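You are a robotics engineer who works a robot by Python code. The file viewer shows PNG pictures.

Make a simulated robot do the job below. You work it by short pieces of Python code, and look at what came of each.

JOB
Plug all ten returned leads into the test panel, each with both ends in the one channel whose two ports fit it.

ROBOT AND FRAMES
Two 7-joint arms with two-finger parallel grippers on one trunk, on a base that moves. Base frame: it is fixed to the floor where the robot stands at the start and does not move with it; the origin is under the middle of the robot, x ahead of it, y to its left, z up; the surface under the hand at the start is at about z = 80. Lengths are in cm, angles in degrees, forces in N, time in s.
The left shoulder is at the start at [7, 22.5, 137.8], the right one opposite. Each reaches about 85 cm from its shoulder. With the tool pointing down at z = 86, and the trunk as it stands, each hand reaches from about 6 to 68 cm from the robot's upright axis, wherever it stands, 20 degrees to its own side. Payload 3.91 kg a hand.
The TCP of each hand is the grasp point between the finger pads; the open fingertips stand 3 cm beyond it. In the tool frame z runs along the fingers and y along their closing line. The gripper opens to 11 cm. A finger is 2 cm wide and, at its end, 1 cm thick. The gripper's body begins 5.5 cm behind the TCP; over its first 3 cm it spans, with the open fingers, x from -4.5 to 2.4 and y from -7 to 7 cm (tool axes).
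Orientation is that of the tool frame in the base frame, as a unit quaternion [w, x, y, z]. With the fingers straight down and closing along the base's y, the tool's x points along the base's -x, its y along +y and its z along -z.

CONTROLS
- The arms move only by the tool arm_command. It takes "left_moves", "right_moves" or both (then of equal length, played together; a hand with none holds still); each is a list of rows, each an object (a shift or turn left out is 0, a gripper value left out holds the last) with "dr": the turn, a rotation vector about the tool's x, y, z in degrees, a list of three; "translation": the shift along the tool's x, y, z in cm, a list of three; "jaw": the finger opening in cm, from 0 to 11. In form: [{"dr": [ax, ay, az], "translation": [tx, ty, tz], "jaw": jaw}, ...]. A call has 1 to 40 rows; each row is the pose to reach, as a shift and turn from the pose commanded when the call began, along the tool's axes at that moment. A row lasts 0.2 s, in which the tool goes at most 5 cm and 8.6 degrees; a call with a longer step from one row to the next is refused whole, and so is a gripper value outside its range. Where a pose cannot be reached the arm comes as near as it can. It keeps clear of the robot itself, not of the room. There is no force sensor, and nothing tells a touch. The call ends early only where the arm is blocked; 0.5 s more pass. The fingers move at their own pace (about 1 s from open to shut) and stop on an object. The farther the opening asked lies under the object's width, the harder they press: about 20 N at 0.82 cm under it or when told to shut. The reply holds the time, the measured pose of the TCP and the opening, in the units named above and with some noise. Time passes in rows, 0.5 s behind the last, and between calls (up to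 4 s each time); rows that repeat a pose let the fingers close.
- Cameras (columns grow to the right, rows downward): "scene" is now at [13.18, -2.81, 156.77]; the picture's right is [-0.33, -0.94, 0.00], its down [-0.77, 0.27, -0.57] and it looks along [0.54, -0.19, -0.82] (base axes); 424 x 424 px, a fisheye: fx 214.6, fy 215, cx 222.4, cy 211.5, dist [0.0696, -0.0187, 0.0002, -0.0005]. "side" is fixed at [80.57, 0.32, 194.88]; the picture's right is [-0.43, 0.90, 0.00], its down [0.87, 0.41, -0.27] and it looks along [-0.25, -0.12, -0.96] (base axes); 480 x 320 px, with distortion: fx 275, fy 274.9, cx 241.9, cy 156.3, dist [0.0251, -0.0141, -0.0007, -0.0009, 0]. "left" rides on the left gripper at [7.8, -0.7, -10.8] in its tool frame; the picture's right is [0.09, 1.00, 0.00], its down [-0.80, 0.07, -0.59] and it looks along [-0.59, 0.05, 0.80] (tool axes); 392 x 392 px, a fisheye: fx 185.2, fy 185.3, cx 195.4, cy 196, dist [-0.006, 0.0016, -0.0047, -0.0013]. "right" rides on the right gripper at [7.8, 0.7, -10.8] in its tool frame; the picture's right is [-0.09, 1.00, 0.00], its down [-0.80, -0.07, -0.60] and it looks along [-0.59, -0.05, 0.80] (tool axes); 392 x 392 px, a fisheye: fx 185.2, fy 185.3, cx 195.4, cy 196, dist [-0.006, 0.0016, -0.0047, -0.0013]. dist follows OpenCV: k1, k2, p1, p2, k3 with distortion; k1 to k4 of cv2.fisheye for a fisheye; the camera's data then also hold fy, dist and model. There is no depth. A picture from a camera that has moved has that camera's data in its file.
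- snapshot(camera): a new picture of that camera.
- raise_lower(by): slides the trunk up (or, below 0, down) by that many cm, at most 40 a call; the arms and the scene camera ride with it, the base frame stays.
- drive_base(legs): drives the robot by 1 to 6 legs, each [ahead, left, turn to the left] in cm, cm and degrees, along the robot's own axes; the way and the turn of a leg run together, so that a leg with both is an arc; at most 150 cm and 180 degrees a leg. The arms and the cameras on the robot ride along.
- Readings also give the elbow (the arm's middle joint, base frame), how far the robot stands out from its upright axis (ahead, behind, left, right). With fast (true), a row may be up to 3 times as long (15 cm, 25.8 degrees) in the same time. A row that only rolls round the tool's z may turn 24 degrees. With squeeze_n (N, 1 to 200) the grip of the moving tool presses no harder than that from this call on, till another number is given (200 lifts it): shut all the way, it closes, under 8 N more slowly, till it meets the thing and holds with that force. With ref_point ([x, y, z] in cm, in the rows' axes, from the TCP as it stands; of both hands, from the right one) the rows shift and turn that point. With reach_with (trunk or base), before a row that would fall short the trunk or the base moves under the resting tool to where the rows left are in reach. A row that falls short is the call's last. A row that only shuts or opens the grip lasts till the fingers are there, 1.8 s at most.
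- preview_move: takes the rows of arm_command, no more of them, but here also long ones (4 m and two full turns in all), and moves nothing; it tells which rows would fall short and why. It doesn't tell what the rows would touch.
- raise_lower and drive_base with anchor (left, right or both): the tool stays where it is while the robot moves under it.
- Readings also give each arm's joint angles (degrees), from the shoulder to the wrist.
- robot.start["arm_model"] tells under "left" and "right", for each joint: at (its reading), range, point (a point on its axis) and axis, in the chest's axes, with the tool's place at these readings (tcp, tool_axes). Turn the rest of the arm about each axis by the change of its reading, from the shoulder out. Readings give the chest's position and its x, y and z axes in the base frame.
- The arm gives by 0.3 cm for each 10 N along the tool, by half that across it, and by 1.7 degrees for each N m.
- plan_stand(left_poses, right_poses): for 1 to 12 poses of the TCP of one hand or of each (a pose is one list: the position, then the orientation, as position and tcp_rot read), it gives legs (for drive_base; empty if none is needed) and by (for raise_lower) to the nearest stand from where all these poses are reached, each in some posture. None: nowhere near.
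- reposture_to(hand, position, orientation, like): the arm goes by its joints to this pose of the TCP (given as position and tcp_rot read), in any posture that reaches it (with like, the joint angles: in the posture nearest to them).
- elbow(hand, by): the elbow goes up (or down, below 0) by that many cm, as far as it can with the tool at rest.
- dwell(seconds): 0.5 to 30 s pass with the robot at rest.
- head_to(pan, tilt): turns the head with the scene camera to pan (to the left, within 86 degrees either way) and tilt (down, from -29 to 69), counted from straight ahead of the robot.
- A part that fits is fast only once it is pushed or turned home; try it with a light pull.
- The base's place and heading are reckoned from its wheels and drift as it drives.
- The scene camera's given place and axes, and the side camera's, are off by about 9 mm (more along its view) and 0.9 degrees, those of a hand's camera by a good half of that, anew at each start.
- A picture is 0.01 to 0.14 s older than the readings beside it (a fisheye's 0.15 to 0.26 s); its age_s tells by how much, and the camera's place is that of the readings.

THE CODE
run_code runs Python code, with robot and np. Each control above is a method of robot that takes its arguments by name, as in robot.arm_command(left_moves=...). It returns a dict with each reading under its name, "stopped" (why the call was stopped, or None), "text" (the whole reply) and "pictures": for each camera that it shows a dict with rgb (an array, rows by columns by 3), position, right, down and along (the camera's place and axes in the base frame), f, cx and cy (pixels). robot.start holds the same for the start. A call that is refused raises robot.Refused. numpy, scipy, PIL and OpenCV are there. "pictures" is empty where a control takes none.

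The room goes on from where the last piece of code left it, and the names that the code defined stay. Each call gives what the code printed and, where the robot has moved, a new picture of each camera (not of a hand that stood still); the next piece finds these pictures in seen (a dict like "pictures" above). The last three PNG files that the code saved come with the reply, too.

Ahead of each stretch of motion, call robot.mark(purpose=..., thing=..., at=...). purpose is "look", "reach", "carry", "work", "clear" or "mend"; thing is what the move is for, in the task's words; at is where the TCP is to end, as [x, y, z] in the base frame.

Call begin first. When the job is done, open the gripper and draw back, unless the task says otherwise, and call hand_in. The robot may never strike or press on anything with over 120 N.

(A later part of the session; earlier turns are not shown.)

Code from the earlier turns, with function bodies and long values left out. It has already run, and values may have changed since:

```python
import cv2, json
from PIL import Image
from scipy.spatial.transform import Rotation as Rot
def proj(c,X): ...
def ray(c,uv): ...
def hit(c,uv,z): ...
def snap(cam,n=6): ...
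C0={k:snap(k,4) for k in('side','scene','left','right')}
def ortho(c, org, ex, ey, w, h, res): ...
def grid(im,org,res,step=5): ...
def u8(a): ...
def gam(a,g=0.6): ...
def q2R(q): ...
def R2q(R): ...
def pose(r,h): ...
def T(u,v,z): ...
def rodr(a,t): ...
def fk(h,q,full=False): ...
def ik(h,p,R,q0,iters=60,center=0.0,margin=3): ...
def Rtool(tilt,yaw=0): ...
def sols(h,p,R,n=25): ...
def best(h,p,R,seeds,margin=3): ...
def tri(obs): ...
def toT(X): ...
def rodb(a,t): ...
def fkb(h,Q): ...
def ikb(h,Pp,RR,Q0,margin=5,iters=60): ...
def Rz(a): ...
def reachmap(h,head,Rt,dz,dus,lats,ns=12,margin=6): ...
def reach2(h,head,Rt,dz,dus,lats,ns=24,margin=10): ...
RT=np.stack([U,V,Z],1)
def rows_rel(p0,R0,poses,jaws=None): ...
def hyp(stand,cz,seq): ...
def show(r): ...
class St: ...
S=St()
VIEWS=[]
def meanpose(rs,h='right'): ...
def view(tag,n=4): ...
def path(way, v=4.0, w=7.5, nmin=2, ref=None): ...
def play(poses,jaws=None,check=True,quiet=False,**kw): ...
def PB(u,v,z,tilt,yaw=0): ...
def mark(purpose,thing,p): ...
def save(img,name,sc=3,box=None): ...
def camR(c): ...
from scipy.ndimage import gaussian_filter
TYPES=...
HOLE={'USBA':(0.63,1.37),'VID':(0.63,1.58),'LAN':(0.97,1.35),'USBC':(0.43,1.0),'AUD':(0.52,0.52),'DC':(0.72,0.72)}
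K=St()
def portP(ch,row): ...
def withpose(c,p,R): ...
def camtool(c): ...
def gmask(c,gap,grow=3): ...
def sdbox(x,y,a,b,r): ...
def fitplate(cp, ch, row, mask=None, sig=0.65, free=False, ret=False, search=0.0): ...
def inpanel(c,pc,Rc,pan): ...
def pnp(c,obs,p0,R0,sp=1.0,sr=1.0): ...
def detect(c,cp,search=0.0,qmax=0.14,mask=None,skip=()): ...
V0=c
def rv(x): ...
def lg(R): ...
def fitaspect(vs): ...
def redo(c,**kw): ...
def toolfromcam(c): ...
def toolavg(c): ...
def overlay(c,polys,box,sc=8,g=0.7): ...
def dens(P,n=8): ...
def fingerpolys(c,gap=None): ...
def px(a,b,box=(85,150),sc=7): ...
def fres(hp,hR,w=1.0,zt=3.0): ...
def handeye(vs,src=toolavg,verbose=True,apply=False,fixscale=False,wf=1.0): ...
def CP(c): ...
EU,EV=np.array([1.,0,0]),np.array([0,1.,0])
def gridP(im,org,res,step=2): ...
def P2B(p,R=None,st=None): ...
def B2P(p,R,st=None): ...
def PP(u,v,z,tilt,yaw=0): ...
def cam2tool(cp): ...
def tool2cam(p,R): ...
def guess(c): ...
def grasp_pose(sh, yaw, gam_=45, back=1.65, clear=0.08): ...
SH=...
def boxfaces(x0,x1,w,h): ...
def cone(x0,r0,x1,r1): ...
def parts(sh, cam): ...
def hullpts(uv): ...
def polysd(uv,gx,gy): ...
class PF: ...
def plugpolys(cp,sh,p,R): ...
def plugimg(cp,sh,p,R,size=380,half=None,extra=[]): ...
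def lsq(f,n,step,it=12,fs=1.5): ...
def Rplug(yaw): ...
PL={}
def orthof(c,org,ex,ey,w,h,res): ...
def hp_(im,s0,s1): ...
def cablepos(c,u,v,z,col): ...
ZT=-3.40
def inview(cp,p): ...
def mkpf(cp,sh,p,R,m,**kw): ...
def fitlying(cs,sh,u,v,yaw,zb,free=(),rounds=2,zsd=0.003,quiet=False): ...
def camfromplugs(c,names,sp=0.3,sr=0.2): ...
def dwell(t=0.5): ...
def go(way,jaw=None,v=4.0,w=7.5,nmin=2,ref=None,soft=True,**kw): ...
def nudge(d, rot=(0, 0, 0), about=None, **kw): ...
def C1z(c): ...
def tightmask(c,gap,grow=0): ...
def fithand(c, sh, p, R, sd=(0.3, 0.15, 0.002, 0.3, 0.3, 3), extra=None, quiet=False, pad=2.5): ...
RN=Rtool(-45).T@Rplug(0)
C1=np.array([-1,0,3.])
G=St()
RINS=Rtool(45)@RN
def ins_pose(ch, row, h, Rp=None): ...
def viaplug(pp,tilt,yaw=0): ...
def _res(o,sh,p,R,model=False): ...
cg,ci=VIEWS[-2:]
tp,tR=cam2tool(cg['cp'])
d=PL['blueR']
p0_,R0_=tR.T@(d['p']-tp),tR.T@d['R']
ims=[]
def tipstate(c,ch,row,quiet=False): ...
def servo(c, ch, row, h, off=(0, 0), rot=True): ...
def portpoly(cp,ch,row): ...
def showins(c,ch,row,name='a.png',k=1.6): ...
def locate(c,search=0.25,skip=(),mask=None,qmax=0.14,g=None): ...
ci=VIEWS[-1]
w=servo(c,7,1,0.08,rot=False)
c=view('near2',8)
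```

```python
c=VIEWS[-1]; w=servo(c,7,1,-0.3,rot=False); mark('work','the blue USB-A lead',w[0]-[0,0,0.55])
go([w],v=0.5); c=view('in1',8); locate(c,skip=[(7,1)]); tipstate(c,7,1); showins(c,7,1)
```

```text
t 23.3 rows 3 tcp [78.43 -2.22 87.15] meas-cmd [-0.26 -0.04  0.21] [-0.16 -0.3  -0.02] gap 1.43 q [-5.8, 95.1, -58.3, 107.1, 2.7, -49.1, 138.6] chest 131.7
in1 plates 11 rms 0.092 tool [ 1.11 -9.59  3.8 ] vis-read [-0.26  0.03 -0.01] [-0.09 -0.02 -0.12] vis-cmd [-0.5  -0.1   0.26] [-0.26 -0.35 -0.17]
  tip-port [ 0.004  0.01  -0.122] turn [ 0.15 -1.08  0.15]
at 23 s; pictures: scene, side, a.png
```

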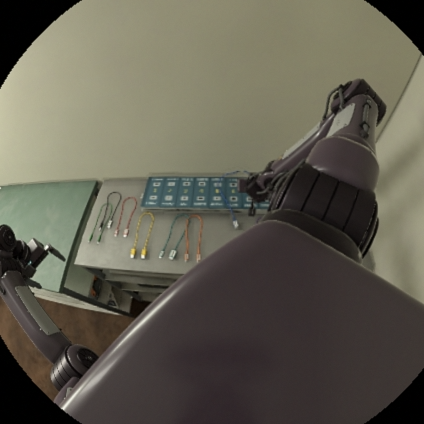

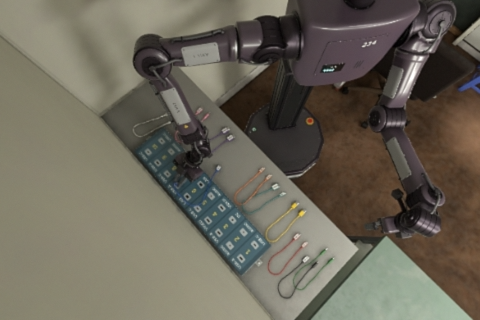

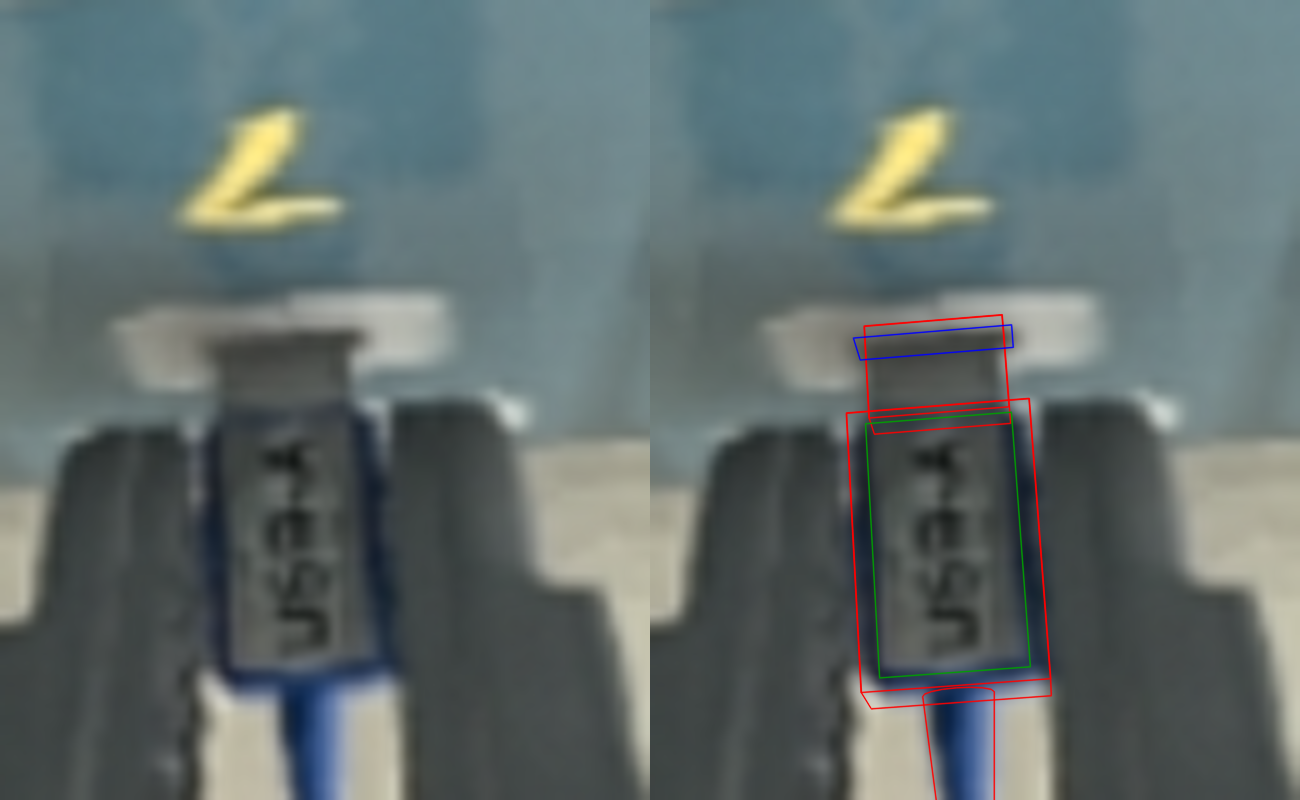

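```python
go([nudge([0,0,-0.45])],v=0.5); c=view('in2',6); locate(c,skip=[(7,1)]); tipstate(c,7,1); showins(c,7,1)
```

```text
t 24.0 rows 3 tcp [78.38 -2.24 86.91] meas-cmd [-0.31 -0.06  0.42] [ 0.01 -0.63  0.03] gap 1.43 q [-5.9, 94.3, -58.3, 106.5, 3.3, -49.4, 137.8] chest 131.78
in2 plates 11 rms 0.104 tool [ 1.09 -9.59  3.58] vis-read [-0.25 -0.05  0.02] [-0.28 -0.04 -0.09] vis-cmd [-0.52 -0.1   0.49] [-0.35 -0.67 -0.2 ]
  tip-port [ 0.003  0.009 -0.325] turn [ 0.06 -1.4   0.13]
at 24 s; pictures: scene, side, a.png
```

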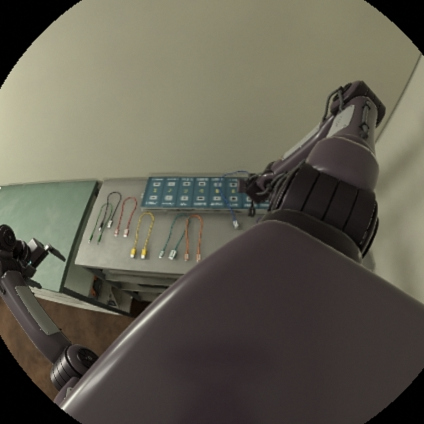

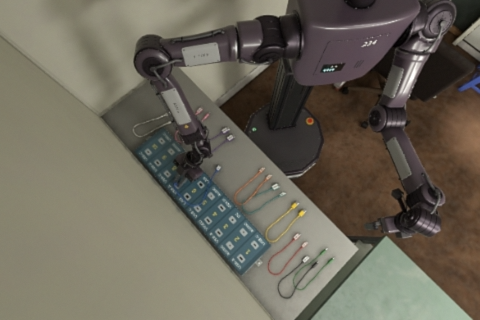

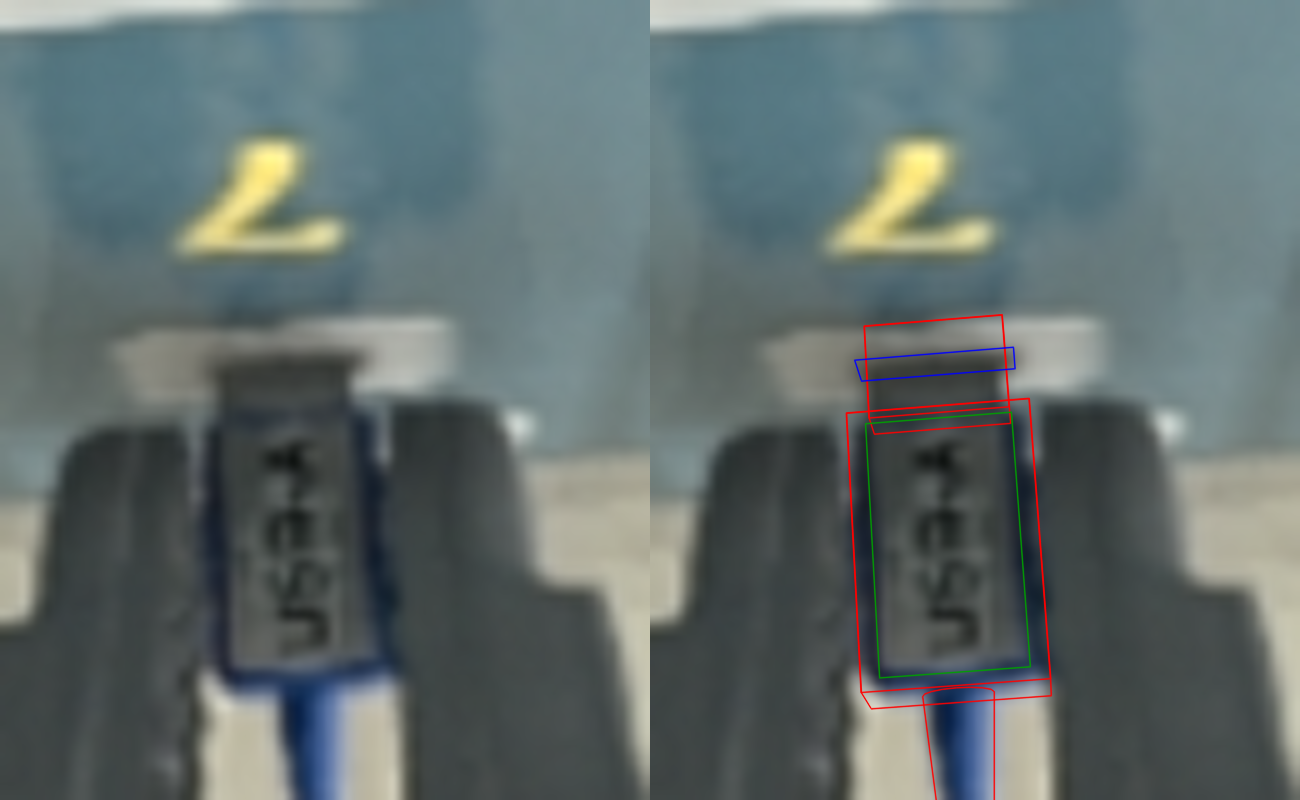

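```python
go([nudge([0.03,0,-0.45],(0,1.0,0),about=G.p+G.R[:,0]*0.5)],v=0.5); c=view('in3',6); locate(c,skip=[(7,1)]); tipstate(c,7,1); showins(c,7,1)
```

```text
t 24.7 rows 3 tcp [78.56 -2.21 86.53] meas-cmd [-0.22 -0.03  0.45] [ 0.19 -0.23 -0.16] gap 1.43 q [-5.4, 94.0, -58.0, 105.7, 1.1, -47.7, 139.3] chest 131.77
in3 plates 11 rms 0.103 tool [ 1.12 -9.54  3.27] vis-read [-0.37 -0.05 -0.06] [-0.65 -1.14 -0.06] vis-cmd [-0.59 -0.05  0.59] [-0.49 -1.35 -0.33]
  tip-port [ 0.009  0.038 -0.649] turn [-0.08 -1.08 -0.01]
at 25 s; pictures: scene, right, side, a.png
```

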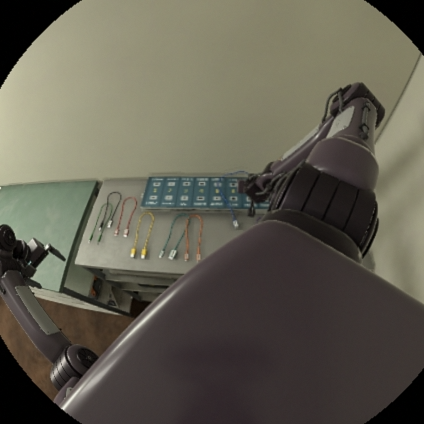

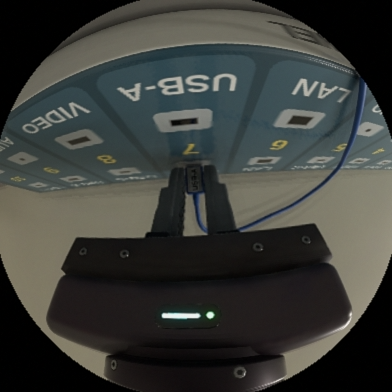

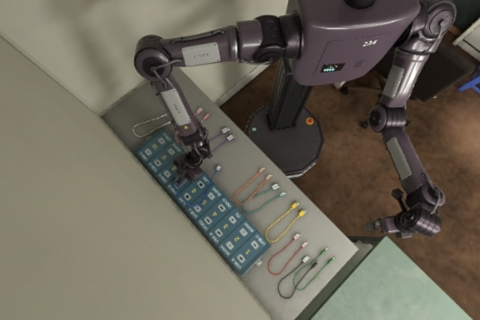

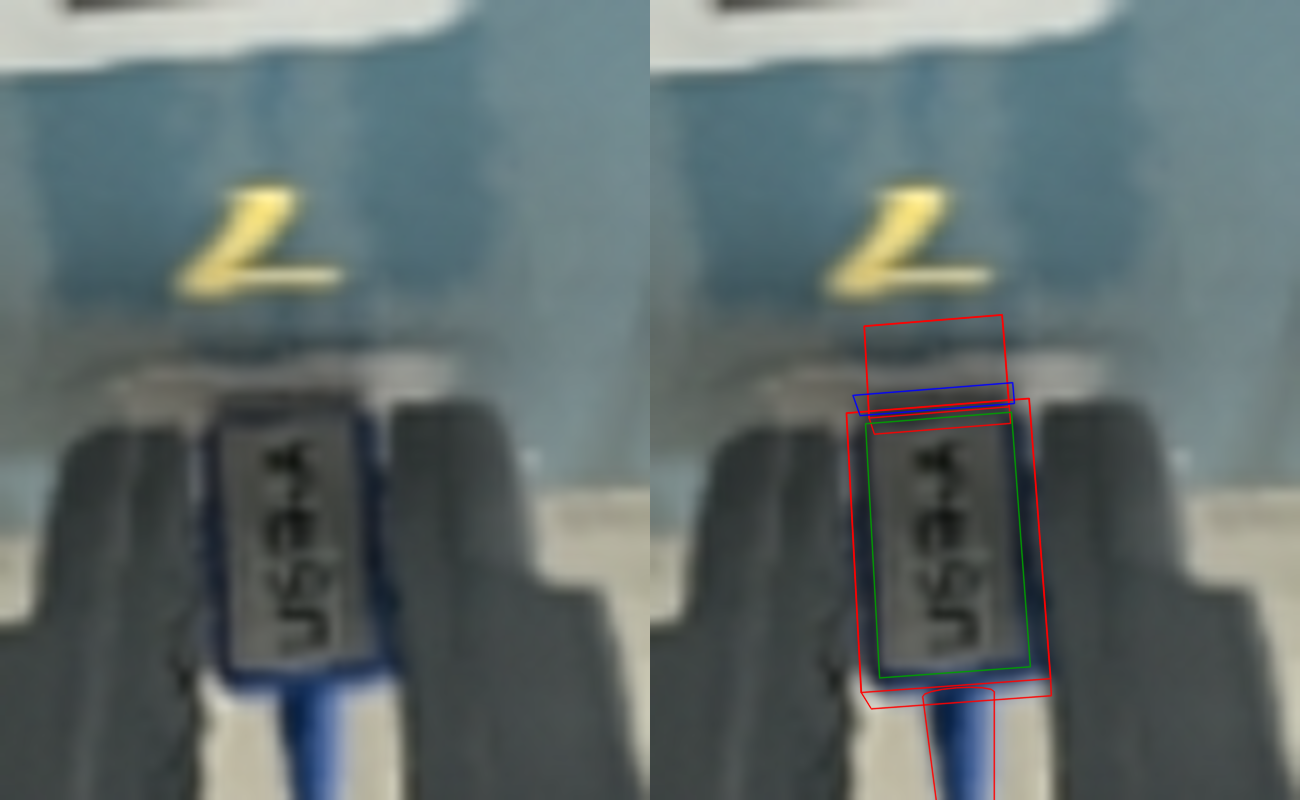

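```python
go([nudge([0.02,0,-0.45])],v=0.5); c=view('in4',6); locate(c,skip=[(7,1)]); tipstate(c,7,1); showins(c,7,1)
```

```text
t 25.4 rows 3 tcp [78.53 -2.21 86.5 ] meas-cmd [-0.28 -0.03  0.87] [ 0.2  -0.86 -0.21] gap 1.43 q [-5.6, 93.5, -58.1, 105.2, 2.1, -48.0, 138.5] chest 131.89
in4 plates 11 rms 0.093 tool [ 1.15 -9.55  3.09] vis-read [-0.23  0.    0.03] [-0.18  0.08 -0.2 ] vis-cmd [-0.57 -0.07  0.86] [ 0.   -0.73 -0.48]
  tip-port [ 0.004  0.053 -0.858] turn [ 0.42 -0.46 -0.16]
at 25 s; pictures: scene, side, a.png
```

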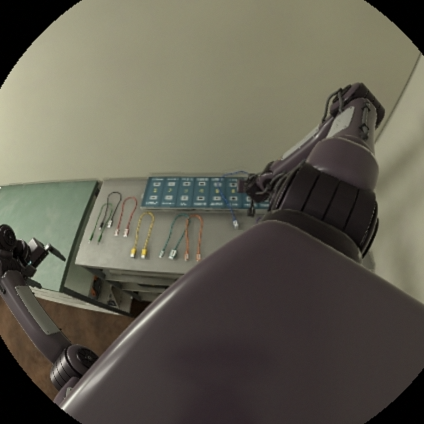

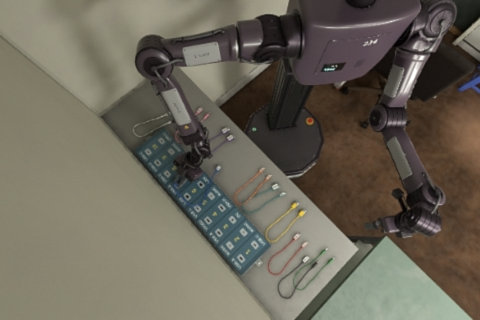

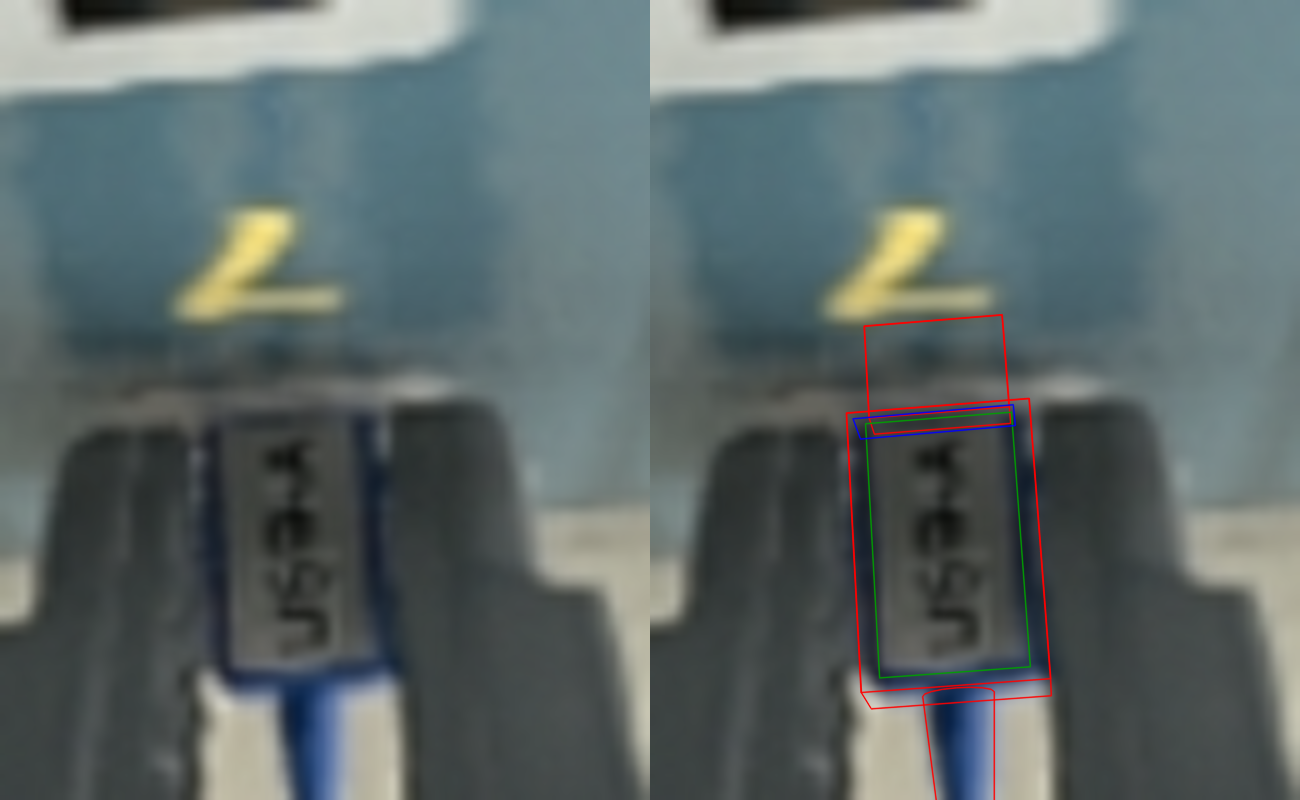

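```python
z0=pose(S.r,'right')[0][2]
go([nudge([-0.04,0,0.93])],v=0.8); c=view('pull',6); locate(c,skip=[(7,1)]); tipstate(c,7,1); print('rose by',pose(S.r,'right')[0][2]-z0)
# the side camera, referred to the panel
def sidecal():
    c=C0['side']; cp=inpanel(c,c['position'],camR(c),(T(77.4,5.3,83.4),RT.copy()))
    best=None
    for dv in(0,1,2):
        cq=withpose(c,cp['position']-[0,dv,0],camR(cp)); obs=[o for o in (fitplate(cq,ch,row,None,search=1.0) for ch in range(1,11) for row in(0,1)) if o and o['q']<0.15]
        if best is None or len(obs)>len(best[0]): best=(obs,cq)
    obs,cq=best; p,R,e=pnp(c,obs,cq['position'],camR(cq),sp=1.5,sr=0.9); cq=withpose(c,p,R)
    obs=[o for o in (fitplate(cq,ch,row,None) for ch in range(1,11) for row in(0,1)) if o and o['q']<0.15]; p,R,e=pnp(c,obs,p,R,sp=1.5,sr=0.9)
    print(len(obs),e.std(),p); return p,R
K.side=sidecal()
def sideimg(z=-2.9,org=(-10,5),w=120,h=44,res=0.08,n=3):
    c=withpose(snap('side',n),*K.side); S.sidepic=c; o=[org[0],org[1],z]
    return grid(gam(ortho(c,o,-EV,-EU,w,h,res),0.85),o,res)
Image.fromarray(sideimg()).save('a.png')
```

```text
t 26.3 rows 3 tcp [78.59 -2.23 86.55] meas-cmd [-0.17 -0.05 -0.01] [ 0.29  0.41 -0.08] gap 1.43 q [-5.4, 94.7, -58.1, 106.2, 0.8, -47.2, 139.9] chest 131.71
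pull plates 11 rms 0.089 tool [ 1.21 -9.57  3.13] vis-read [-0.28  0.07 -0.07] [-0.22 -0.17 -0.25] vis-cmd [-0.48 -0.08 -0.04] [ 0.03  0.2  -0.31]
  tip-port [-0.007  0.05  -0.86 ] turn [0.45 0.47 0.01]
rose by 0.04999999999999716
20 0.027930044926195934 [ -2.91072163  22.35196351 111.40402752]
at 26 s; pictures: scene, side, a.png
```

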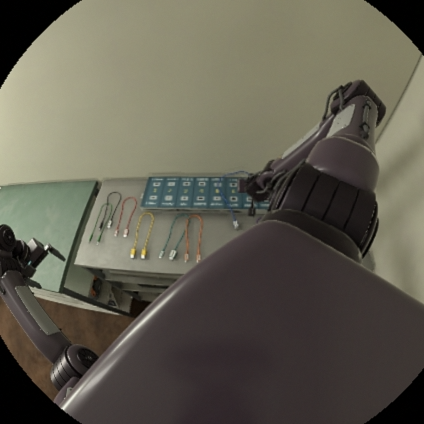

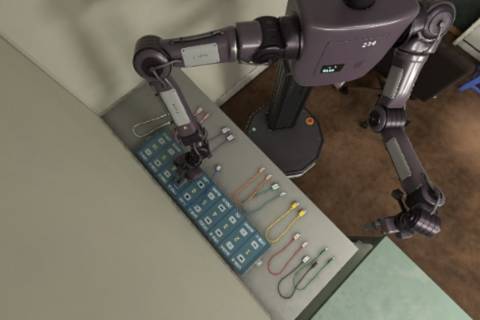

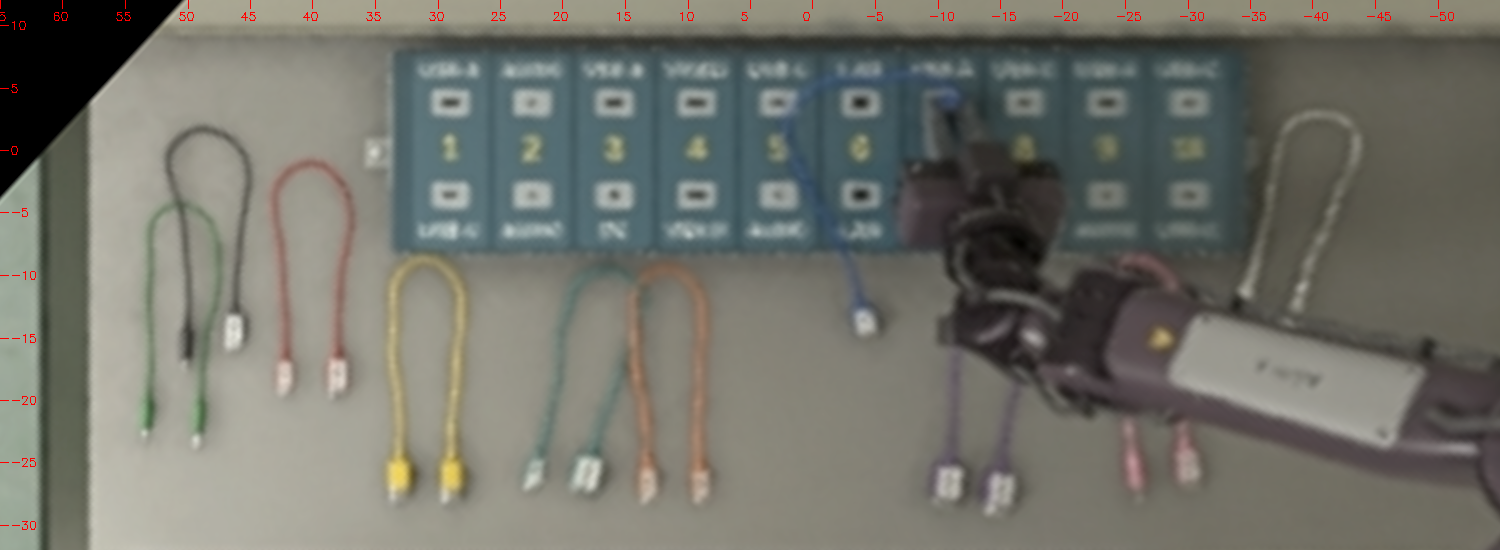

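```python
def release(gap,drop=0.1):
    w=nudge([0,0,-drop]); mark('clear',S.thing,w[0]); play([w,w],[gap,gap],check=False)
def back(d): return (S.p-S.R[:,2]*d,S.R)
S.thing='the blue USB-A lead'
release(3.0)
w1=back(5); w2=PP(-8,-11,12,15,0); mark('clear',S.thing,w2[0])
go([w1,w2]); c=view('B',6); locate(c,skip=[(7,1)])
save(gam(c['rgb'],0.8),'a.png',3); Image.fromarray(sideimg()).save('b.png')
```

```text
t 27.3 rows 2 tcp [78.57 -2.26 86.53] meas-cmd [-0.2  -0.08  0.07] [0.16 0.02 0.09] gap 2.97 q [-5.5, 94.4, -58.1, 106.1, 1.2, -47.6, 139.3] chest 131.78
t 29.3 rows 9 tcp [68.92 -3.71 95.54] meas-cmd [-0.14 -0.09  0.14] [-0.17  0.23 -0.05] gap 2.97 q [2.1, 122.2, -57.4, 126.6, -25.3, -13.6, 164.6] chest 131.87
B plates 17 rms 0.054 tool [ -8.47 -11.    12.08] vis-read [-0.49  0.12 -0.32] [-0.08 -1.51 -0.09] vis-cmd [-0.47  0.    0.08] [-0.33 -1.21 -0.17]
at 29 s; pictures: scene, right, side, a.png, b.png
```

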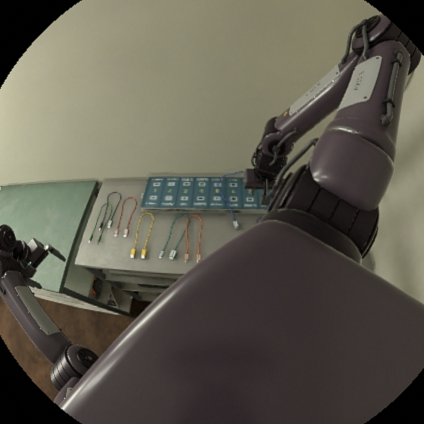

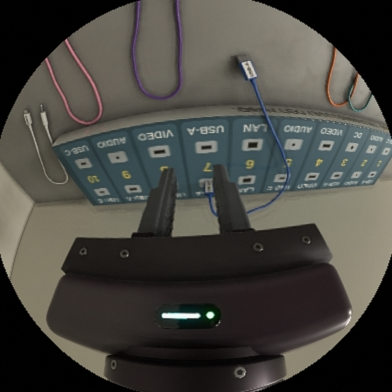

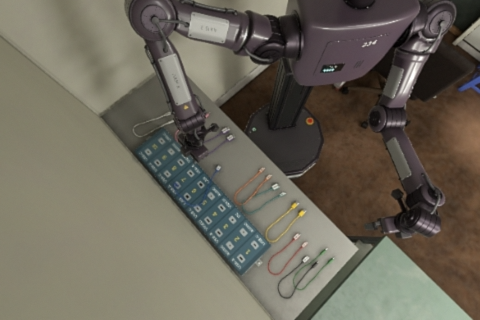

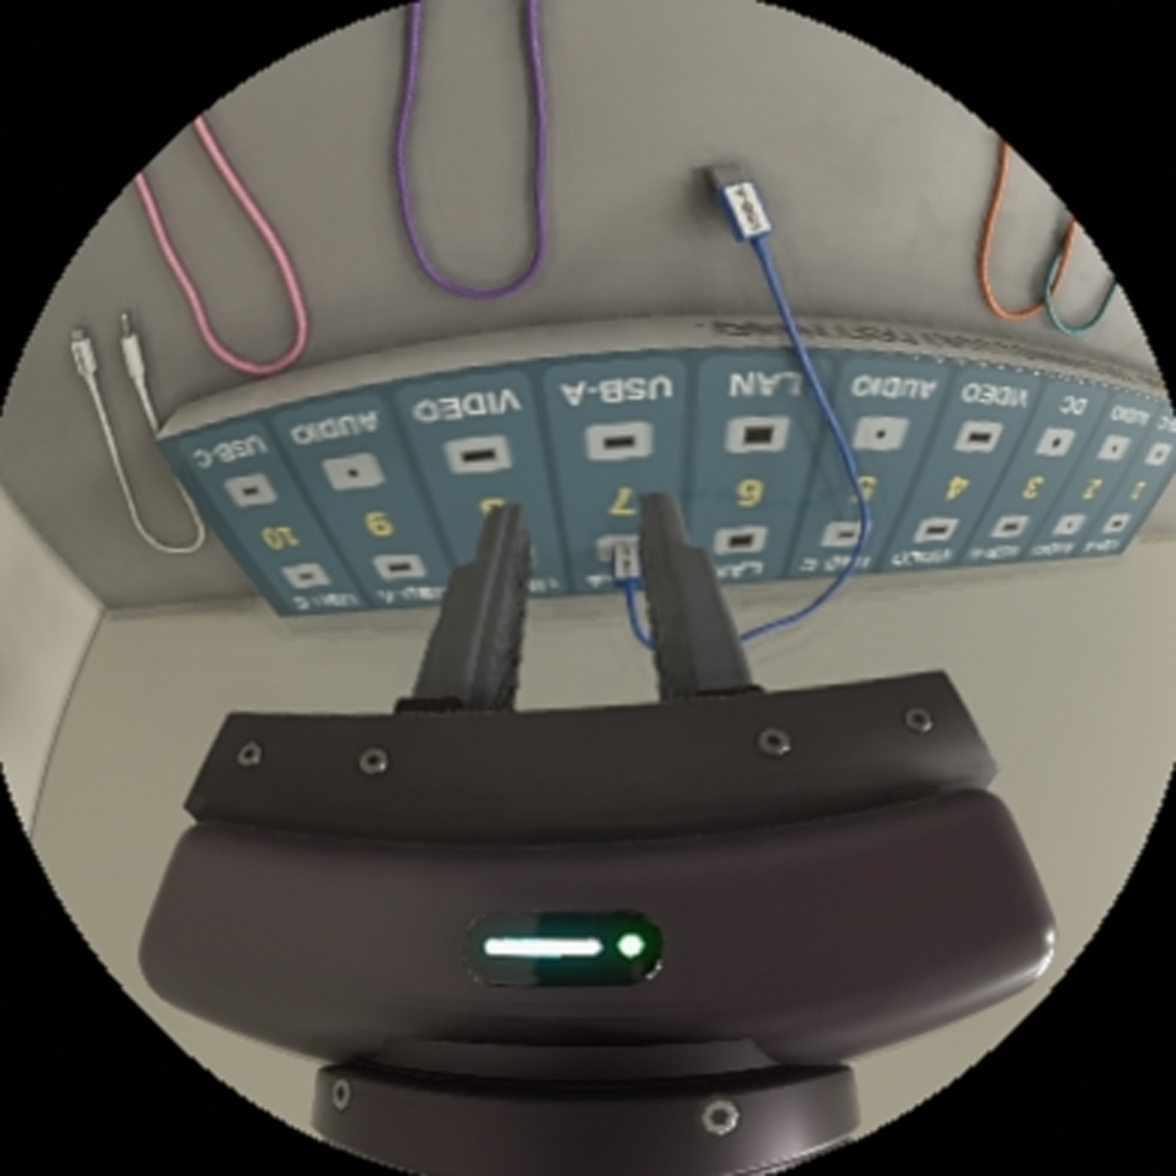

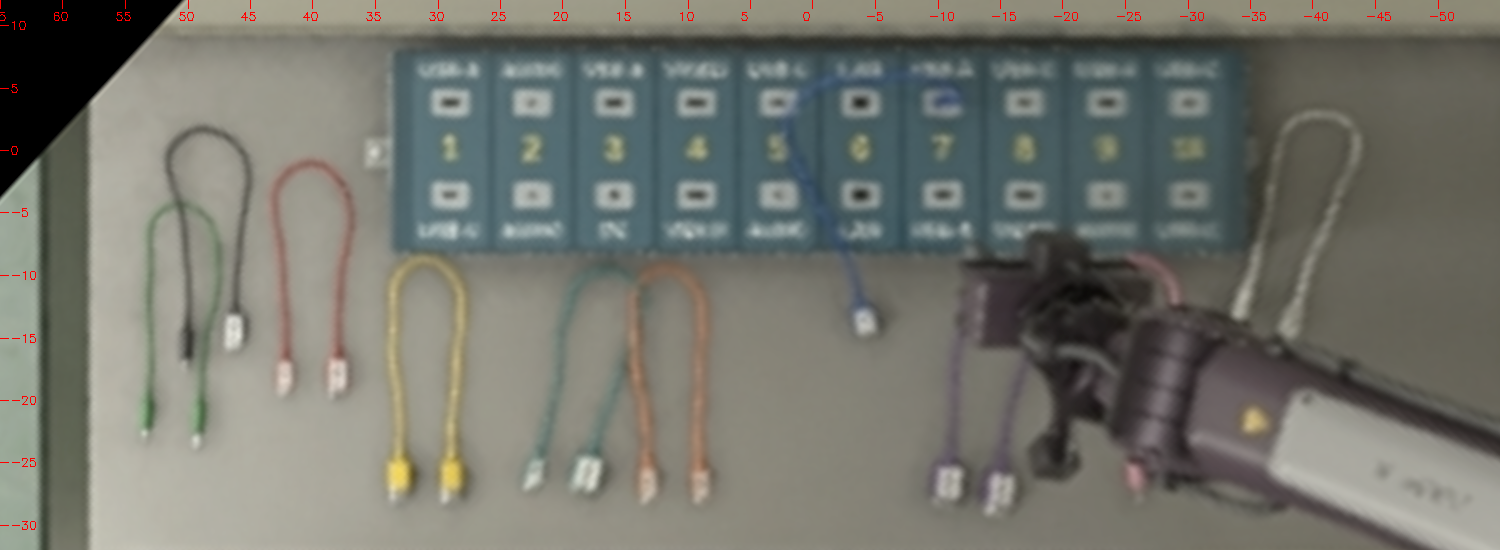

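```python
def lowest(sh,p,R):
    pts=np.vstack([q for n,q in parts(sh,np.array([0,0,10.])) if n in('body','tip')]); return (pts@R.T+p)[:,2].min()
def Rypr(yaw,pitch,roll): return Rplug(yaw)@rv([0,pitch,0])@rv([roll,0,0])   # pitch>0: tip down
def ypr(R):
    y,p,r=Rot.from_matrix(Rz(180).T@R).as_euler('ZYX',degrees=True); return np.array([y,p,r])
def fit6(cs,sh,p,R,floor=ZT,fsd=0.02,rounds=2,quiet=False,side=None,free=(),it=8):
    sh=dict(sh)
    for rd in range(rounds):
        pf=[mkpf(CP(c),sh,p,R,gmask(c,c['gap'],0)) for c in cs]; pf=[q for q in pf if q]
        if side is not None: pf.append(PF(side,sh,p,R,None,sig=0.8,pad=2.0))
        def un(x):
            s2=dict(sh)
            for k,d in zip(free,x[6:]): s2[k]=sh[k]+d
            if s2['k']=='cyl': s2['H']=s2['W']
            return s2,p+x[:3],R@rv(x[3:6])
        pr=np.r_[1,1,1,30 if sh['k']=='box' else 0.1,30,30,np.full(len(free),0.1)]
        def f(x):
            a=un(x); return np.r_[np.concatenate([q.res(*a) for q in pf]),0 if floor is None else (lowest(*a)-floor)/fsd,x/pr]
        x,sd,e=lsq(f,6+len(free),np.r_[.015,.015,.015,.6,.6,.4,np.full(len(free),.01)],it=it); sh,p,R=un(x)
    if not quiet: print('shoulder',p.round(3),'ypr',ypr(R).round(1),'lowest %.3f'%(lowest(sh,p,R)-ZT),'rms %.3f'%e.std(),'sd',sd[:6].round(2),len(pf),{k:round(float(sh[k]),3) for k in free})
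    return dict(sh=sh,p=p,R=R,rms=np.abs(e).mean())
def init2(c,sh,tip_uv,rear_uv,pitch,roll=0,floor=ZT):
    # first guess from the pixels of the tip's end and of the body's rear end
    Ln=sh['L']+sh['Lt']; z0=floor+sh['Ht']/2+0.1
    a=hit(CP(c),np.array(tip_uv,float),z0); b=hit(CP(c),np.array(rear_uv,float),z0+Ln*np.sin(np.radians(pitch))); d=a-b
    yaw=np.degrees(np.arctan2(-d[1],-d[0])); R=Rypr(yaw,pitch,roll); return (a+b)/2+R[:,0]*(Ln/2-sh['Lt']),R,np.linalg.norm(d)/Ln
def showfit(cs,d,name='a.png',size=400,side=None,k=1.0):
    ims=[]
    for cp in [CP(c) for c in cs]+([side] if side is not None else []):
        cp=dict(cp); cp['rgb']=cp['rgb']*k
        c0=proj(cp,d['p']+d['R']@[-0.9,0,0]); half=int(max(12,2.9*cp['f']/np.linalg.norm(d['p']-cp['position']))); sc=max(2,size//(2*half)+1)
        x0,y0=np.clip(np.round(c0-half).astype(int),0,np.array(cp['rgb'].shape[1::-1])-2*half); box=(x0,y0,x0+2*half,y0+2*half)
        ims.append(np.vstack([cv2.resize(overlay(cp,pl,box,sc,0.8),(size,size),interpolation=cv2.INTER_AREA) for pl in([],plugpolys(cp,d['sh'],d['p'],d['R']))]))
    Image.fromarray(np.hstack(ims)).save(name)
c=VIEWS[-1]; res=[]
for pit in(20,35,50):
    p,R,k=init2(c,SH['USBA'],(241,55),(251.5,78),pit); print(pit,k); res.append(fit6([c],SH['USBA'],p,R,side=S.sidepic))
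d=min(res,key=lambda d:d['rms']); showfit([c],d,side=S.sidepic)
```

```text
20 0.9625390315688237
shoulder [-14.394  -4.323  -2.876] ypr [20.3 28.3 15.6] lowest -0.211 rms 0.551 sd [0.01 0.01 0.03 0.57 0.72 0.36] 2 {}
35 0.9944078518319515
shoulder [-14.396  -4.327  -2.865] ypr [20.3 28.3 15.6] lowest -0.201 rms 0.547 sd [0.01 0.01 0.03 0.57 0.73 0.36] 2 {}
50 1.0662385734008295
shoulder [-14.38   -4.295  -2.974] ypr [20.4 27.4 15.4] lowest -0.299 rms 0.606 sd [0.01 0.01 0.03 0.59 0.75 0.37] 2 {}
at 29 s; pictures: a.png
```

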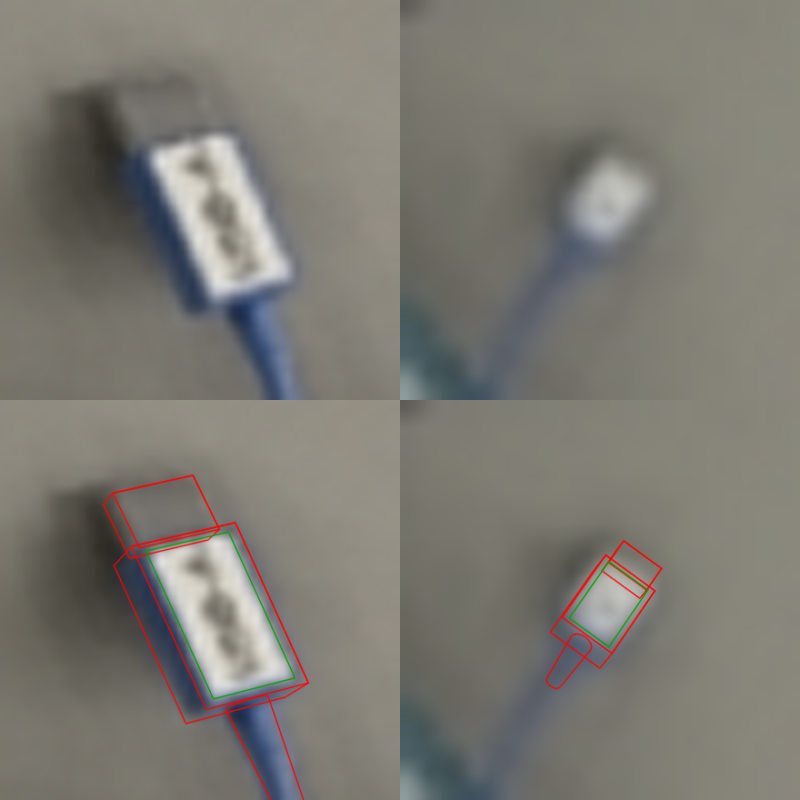

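```python
def lsq(f,n,step,it=12,fs=1.5,hard=0):
    x=np.zeros(n); step=np.asarray(step,float)
    for k in range(it):
        e=f(x); J=np.stack([(f(x+np.eye(n)[i]*step[i])-e) for i in range(n)],1); w=1/np.sqrt(1+(e/fs)**2); w[-n-hard:]=1
        H=(J*w[:,None]).T@J; dx=-np.linalg.solve(H+1e-6*np.eye(n),(J*w[:,None]).T@e); dx*=min(1,12/max(abs(dx).max(),1e-9))*(1.3 if k<it-3 else 1); x=x+dx*step
        if abs(dx).max()<0.08: break
    return x,np.sqrt(np.diag(np.linalg.inv(H+1e-6*np.eye(n))))*step,e
def fit6(cs,sh,p,R,floor=ZT,fsd=0.01,rounds=2,quiet=False,side=None,free=(),it=8):
    sh=dict(sh)
    for rd in range(rounds):
        pf=[mkpf(CP(c),sh,p,R,gmask(c,c['gap'],0)) for c in cs]; pf=[q for q in pf if q]
        if side is not None: pf.append(PF(side,sh,p,R,None,sig=0.8,pad=2.0))
        def un(x):
            s2=dict(sh)
            for k,d in zip(free,x[6:]): s2[k]=sh[k]+d
            if s2['k']=='cyl': s2['H']=s2['W']
            return s2,p+x[:3],R@rv(x[3:6])
        pr=np.r_[1,1,1,30 if sh['k']=='box' else 0.1,30,30,np.full(len(free),0.1)]
        def f(x):
            a=un(x); return np.r_[np.concatenate([q.res(*a) for q in pf]),0 if floor is None else (lowest(*a)-floor)/fsd,x/pr]
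        x,sd,e=lsq(f,6+len(free),np.r_[.015,.015,.015,.6,.6,.4,np.full(len(free),.01)],it=it,hard=1); sh,p,R=un(x)
    if not quiet: print('shoulder',p.round(3),'ypr',ypr(R).round(1),'lowest %.3f'%(lowest(sh,p,R)-ZT),'rms %.3f'%e.std(),'sd',sd[:6].round(2),len(pf),{k:round(float(sh[k]),3) for k in free})
    return dict(sh=sh,p=p,R=R,rms=np.abs(e).mean())
d=fit6([VIEWS[-1]],SH['USBA'],d['p'],d['R'],side=S.sidepic)
def grasp6(p,R,bk=1.7,dn=0.4):
    Rt=R@RN.T; return p-Rt@(C1+RN@[bk,0,dn]),Rt
S.D=np.array([-0.42,0.0,0.08])
gp,gR=grasp6(d['p'],d['R'],dn=0.55); mark('reach',S.thing,P2B(gp))
go([P2B(gp+4*d['R'][:,2]-S.D,gR)]); c=view('prepick',6); locate(c,skip=[(7,1)])
d=fit6(VIEWS[-2:],SH['USBA'],d['p'],d['R']); d2=fit6(VIEWS[-2:],SH['USBA'],d['p'],d['R'],floor=None); showfit(VIEWS[-2:],d)
```

```text
shoulder [-14.432  -4.384  -2.669] ypr [20.3 29.1 16. ] lowest -0.016 rms 0.530 sd [0.01 0.01 0.01 0.54 0.71 0.36] 2 {}
t 31.4 rows 8 tcp [61.88  4.59 87.41] meas-cmd [-0.44 -0.01 -0.03] [-0.07  0.02  0.2 ] gap 2.97 q [36.8, 75.3, -65.9, 100.1, -83.4, -8.8, 158.0] chest 131.92
prepick few plates 2
shoulder [-14.452  -4.299  -2.802] ypr [19.7 24.  11.6] lowest -0.059 rms 0.539 sd [0.   0.   0.01 0.43 0.25 0.11] 2 {}
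shoulder [-14.343  -4.3    -2.947] ypr [20.8 29.9 14.1] lowest -0.287 rms 0.523 sd [0.01 0.   0.01 0.45 0.28 0.12] 2 {}
at 31 s; pictures: scene, right, side, a.png
```

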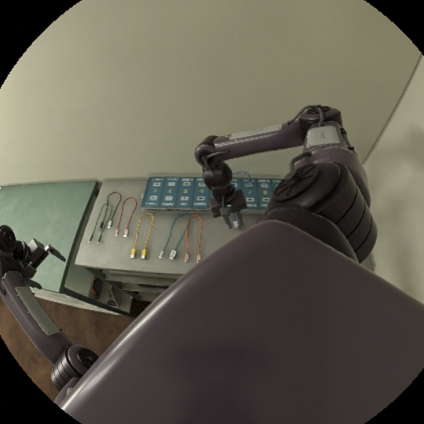

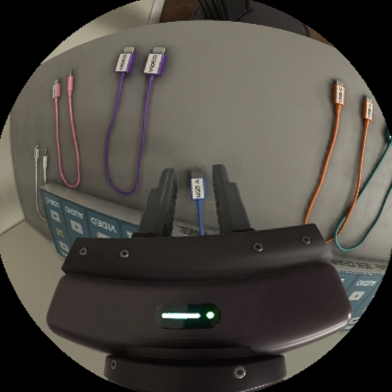

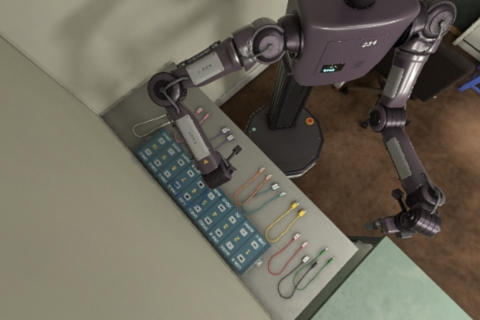

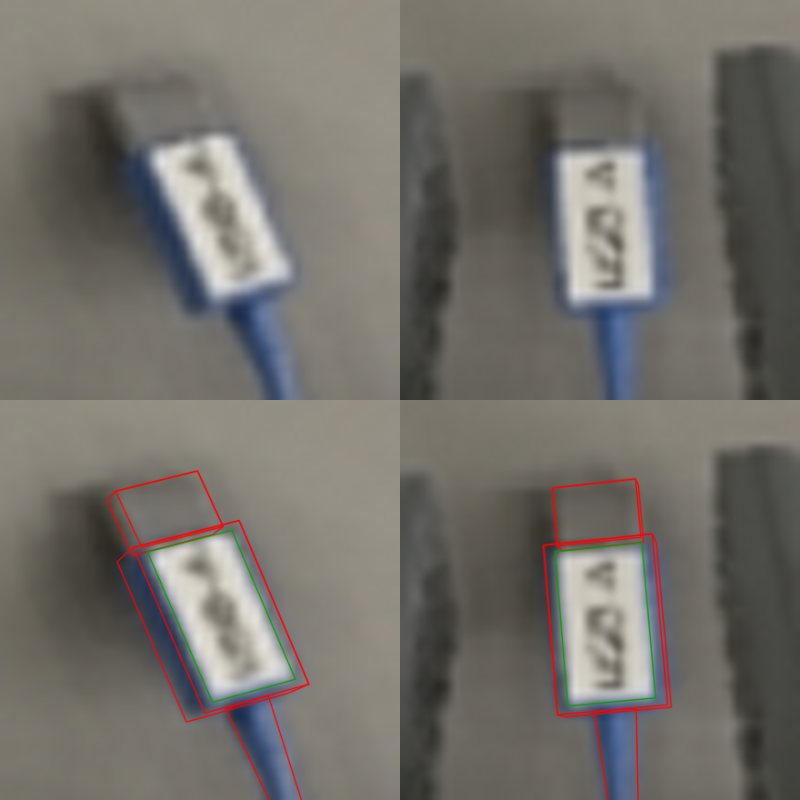

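```python
from PIL import ImageFont, ImageDraw
import PIL
print(PIL.__version__)
TR=0.03; TW,TH=int(70/TR),int(18/TR)
tu=-(np.arange(TH)-TH/2+.5)*TR; tv=-(np.arange(TW)-TW/2+.5)*TR
TX=np.stack(list(np.broadcast_arrays(tu[:,None],tv[None,:],0.*tu[:,None])),-1)
def warpview(c):
    cp=CP(c); uv=proj(cp,TX).astype(np.float32); m=gmask(c,c['gap'],2)
    im=cv2.remap(c['rgb'].astype(np.float32),uv[...,0],uv[...,1],cv2.INTER_CUBIC)
    ok=cv2.remap((~m).astype(np.float32),uv[...,0],uv[...,1],cv2.INTER_LINEAR,borderValue=0)
    ru=np.linalg.norm(np.gradient(uv,axis=0),axis=-1)/TR; rv_=np.linalg.norm(np.gradient(uv,axis=1),axis=-1)/TR
    return im,ok,np.sqrt(2/(1/ru**2+1/rv_**2))
acc=np.zeros((TH,TW,3)); wa=np.zeros((TH,TW)); rs=np.zeros((TH,TW))
for c in [V0]+[x for x in VIEWS if x['tag'] in('stand','low','mid','look','A','B')]:
    im,ok,rr=warpview(c); w=gaussian_filter((ok>0.99)*1.,5)**4*(ok>0.99)*rr**6
    if c['tag']=='B': w=w*gaussian_filter(1.*((TX[...,1]<-13)|(TX[...,1]>9)),10)**4
    acc+=im*w[...,None]; wa+=w; rs+=w*rr
TEX0=acc/np.maximum(wa,1e-9)[...,None]
Image.fromarray(u8(cv2.resize(np.vstack([TEX0[:,:TW//2],TEX0[:,TW//2:TW//2*2]])*1.4,None,fx=1.3,fy=1.3))).save('a.png')
for f in('LiberationSans-Bold.ttf','Arimo-Bold.ttf','DejaVuSans-Bold.ttf','arialbd.ttf'):
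    try: ImageFont.truetype(f,20); print(f,'ok')
    except Exception as e: print(f,'no')
```

```text
12.3.0
LiberationSans-Bold.ttf no
Arimo-Bold.ttf no
DejaVuSans-Bold.ttf no
arialbd.ttf no
at 31 s; pictures: a.png
```

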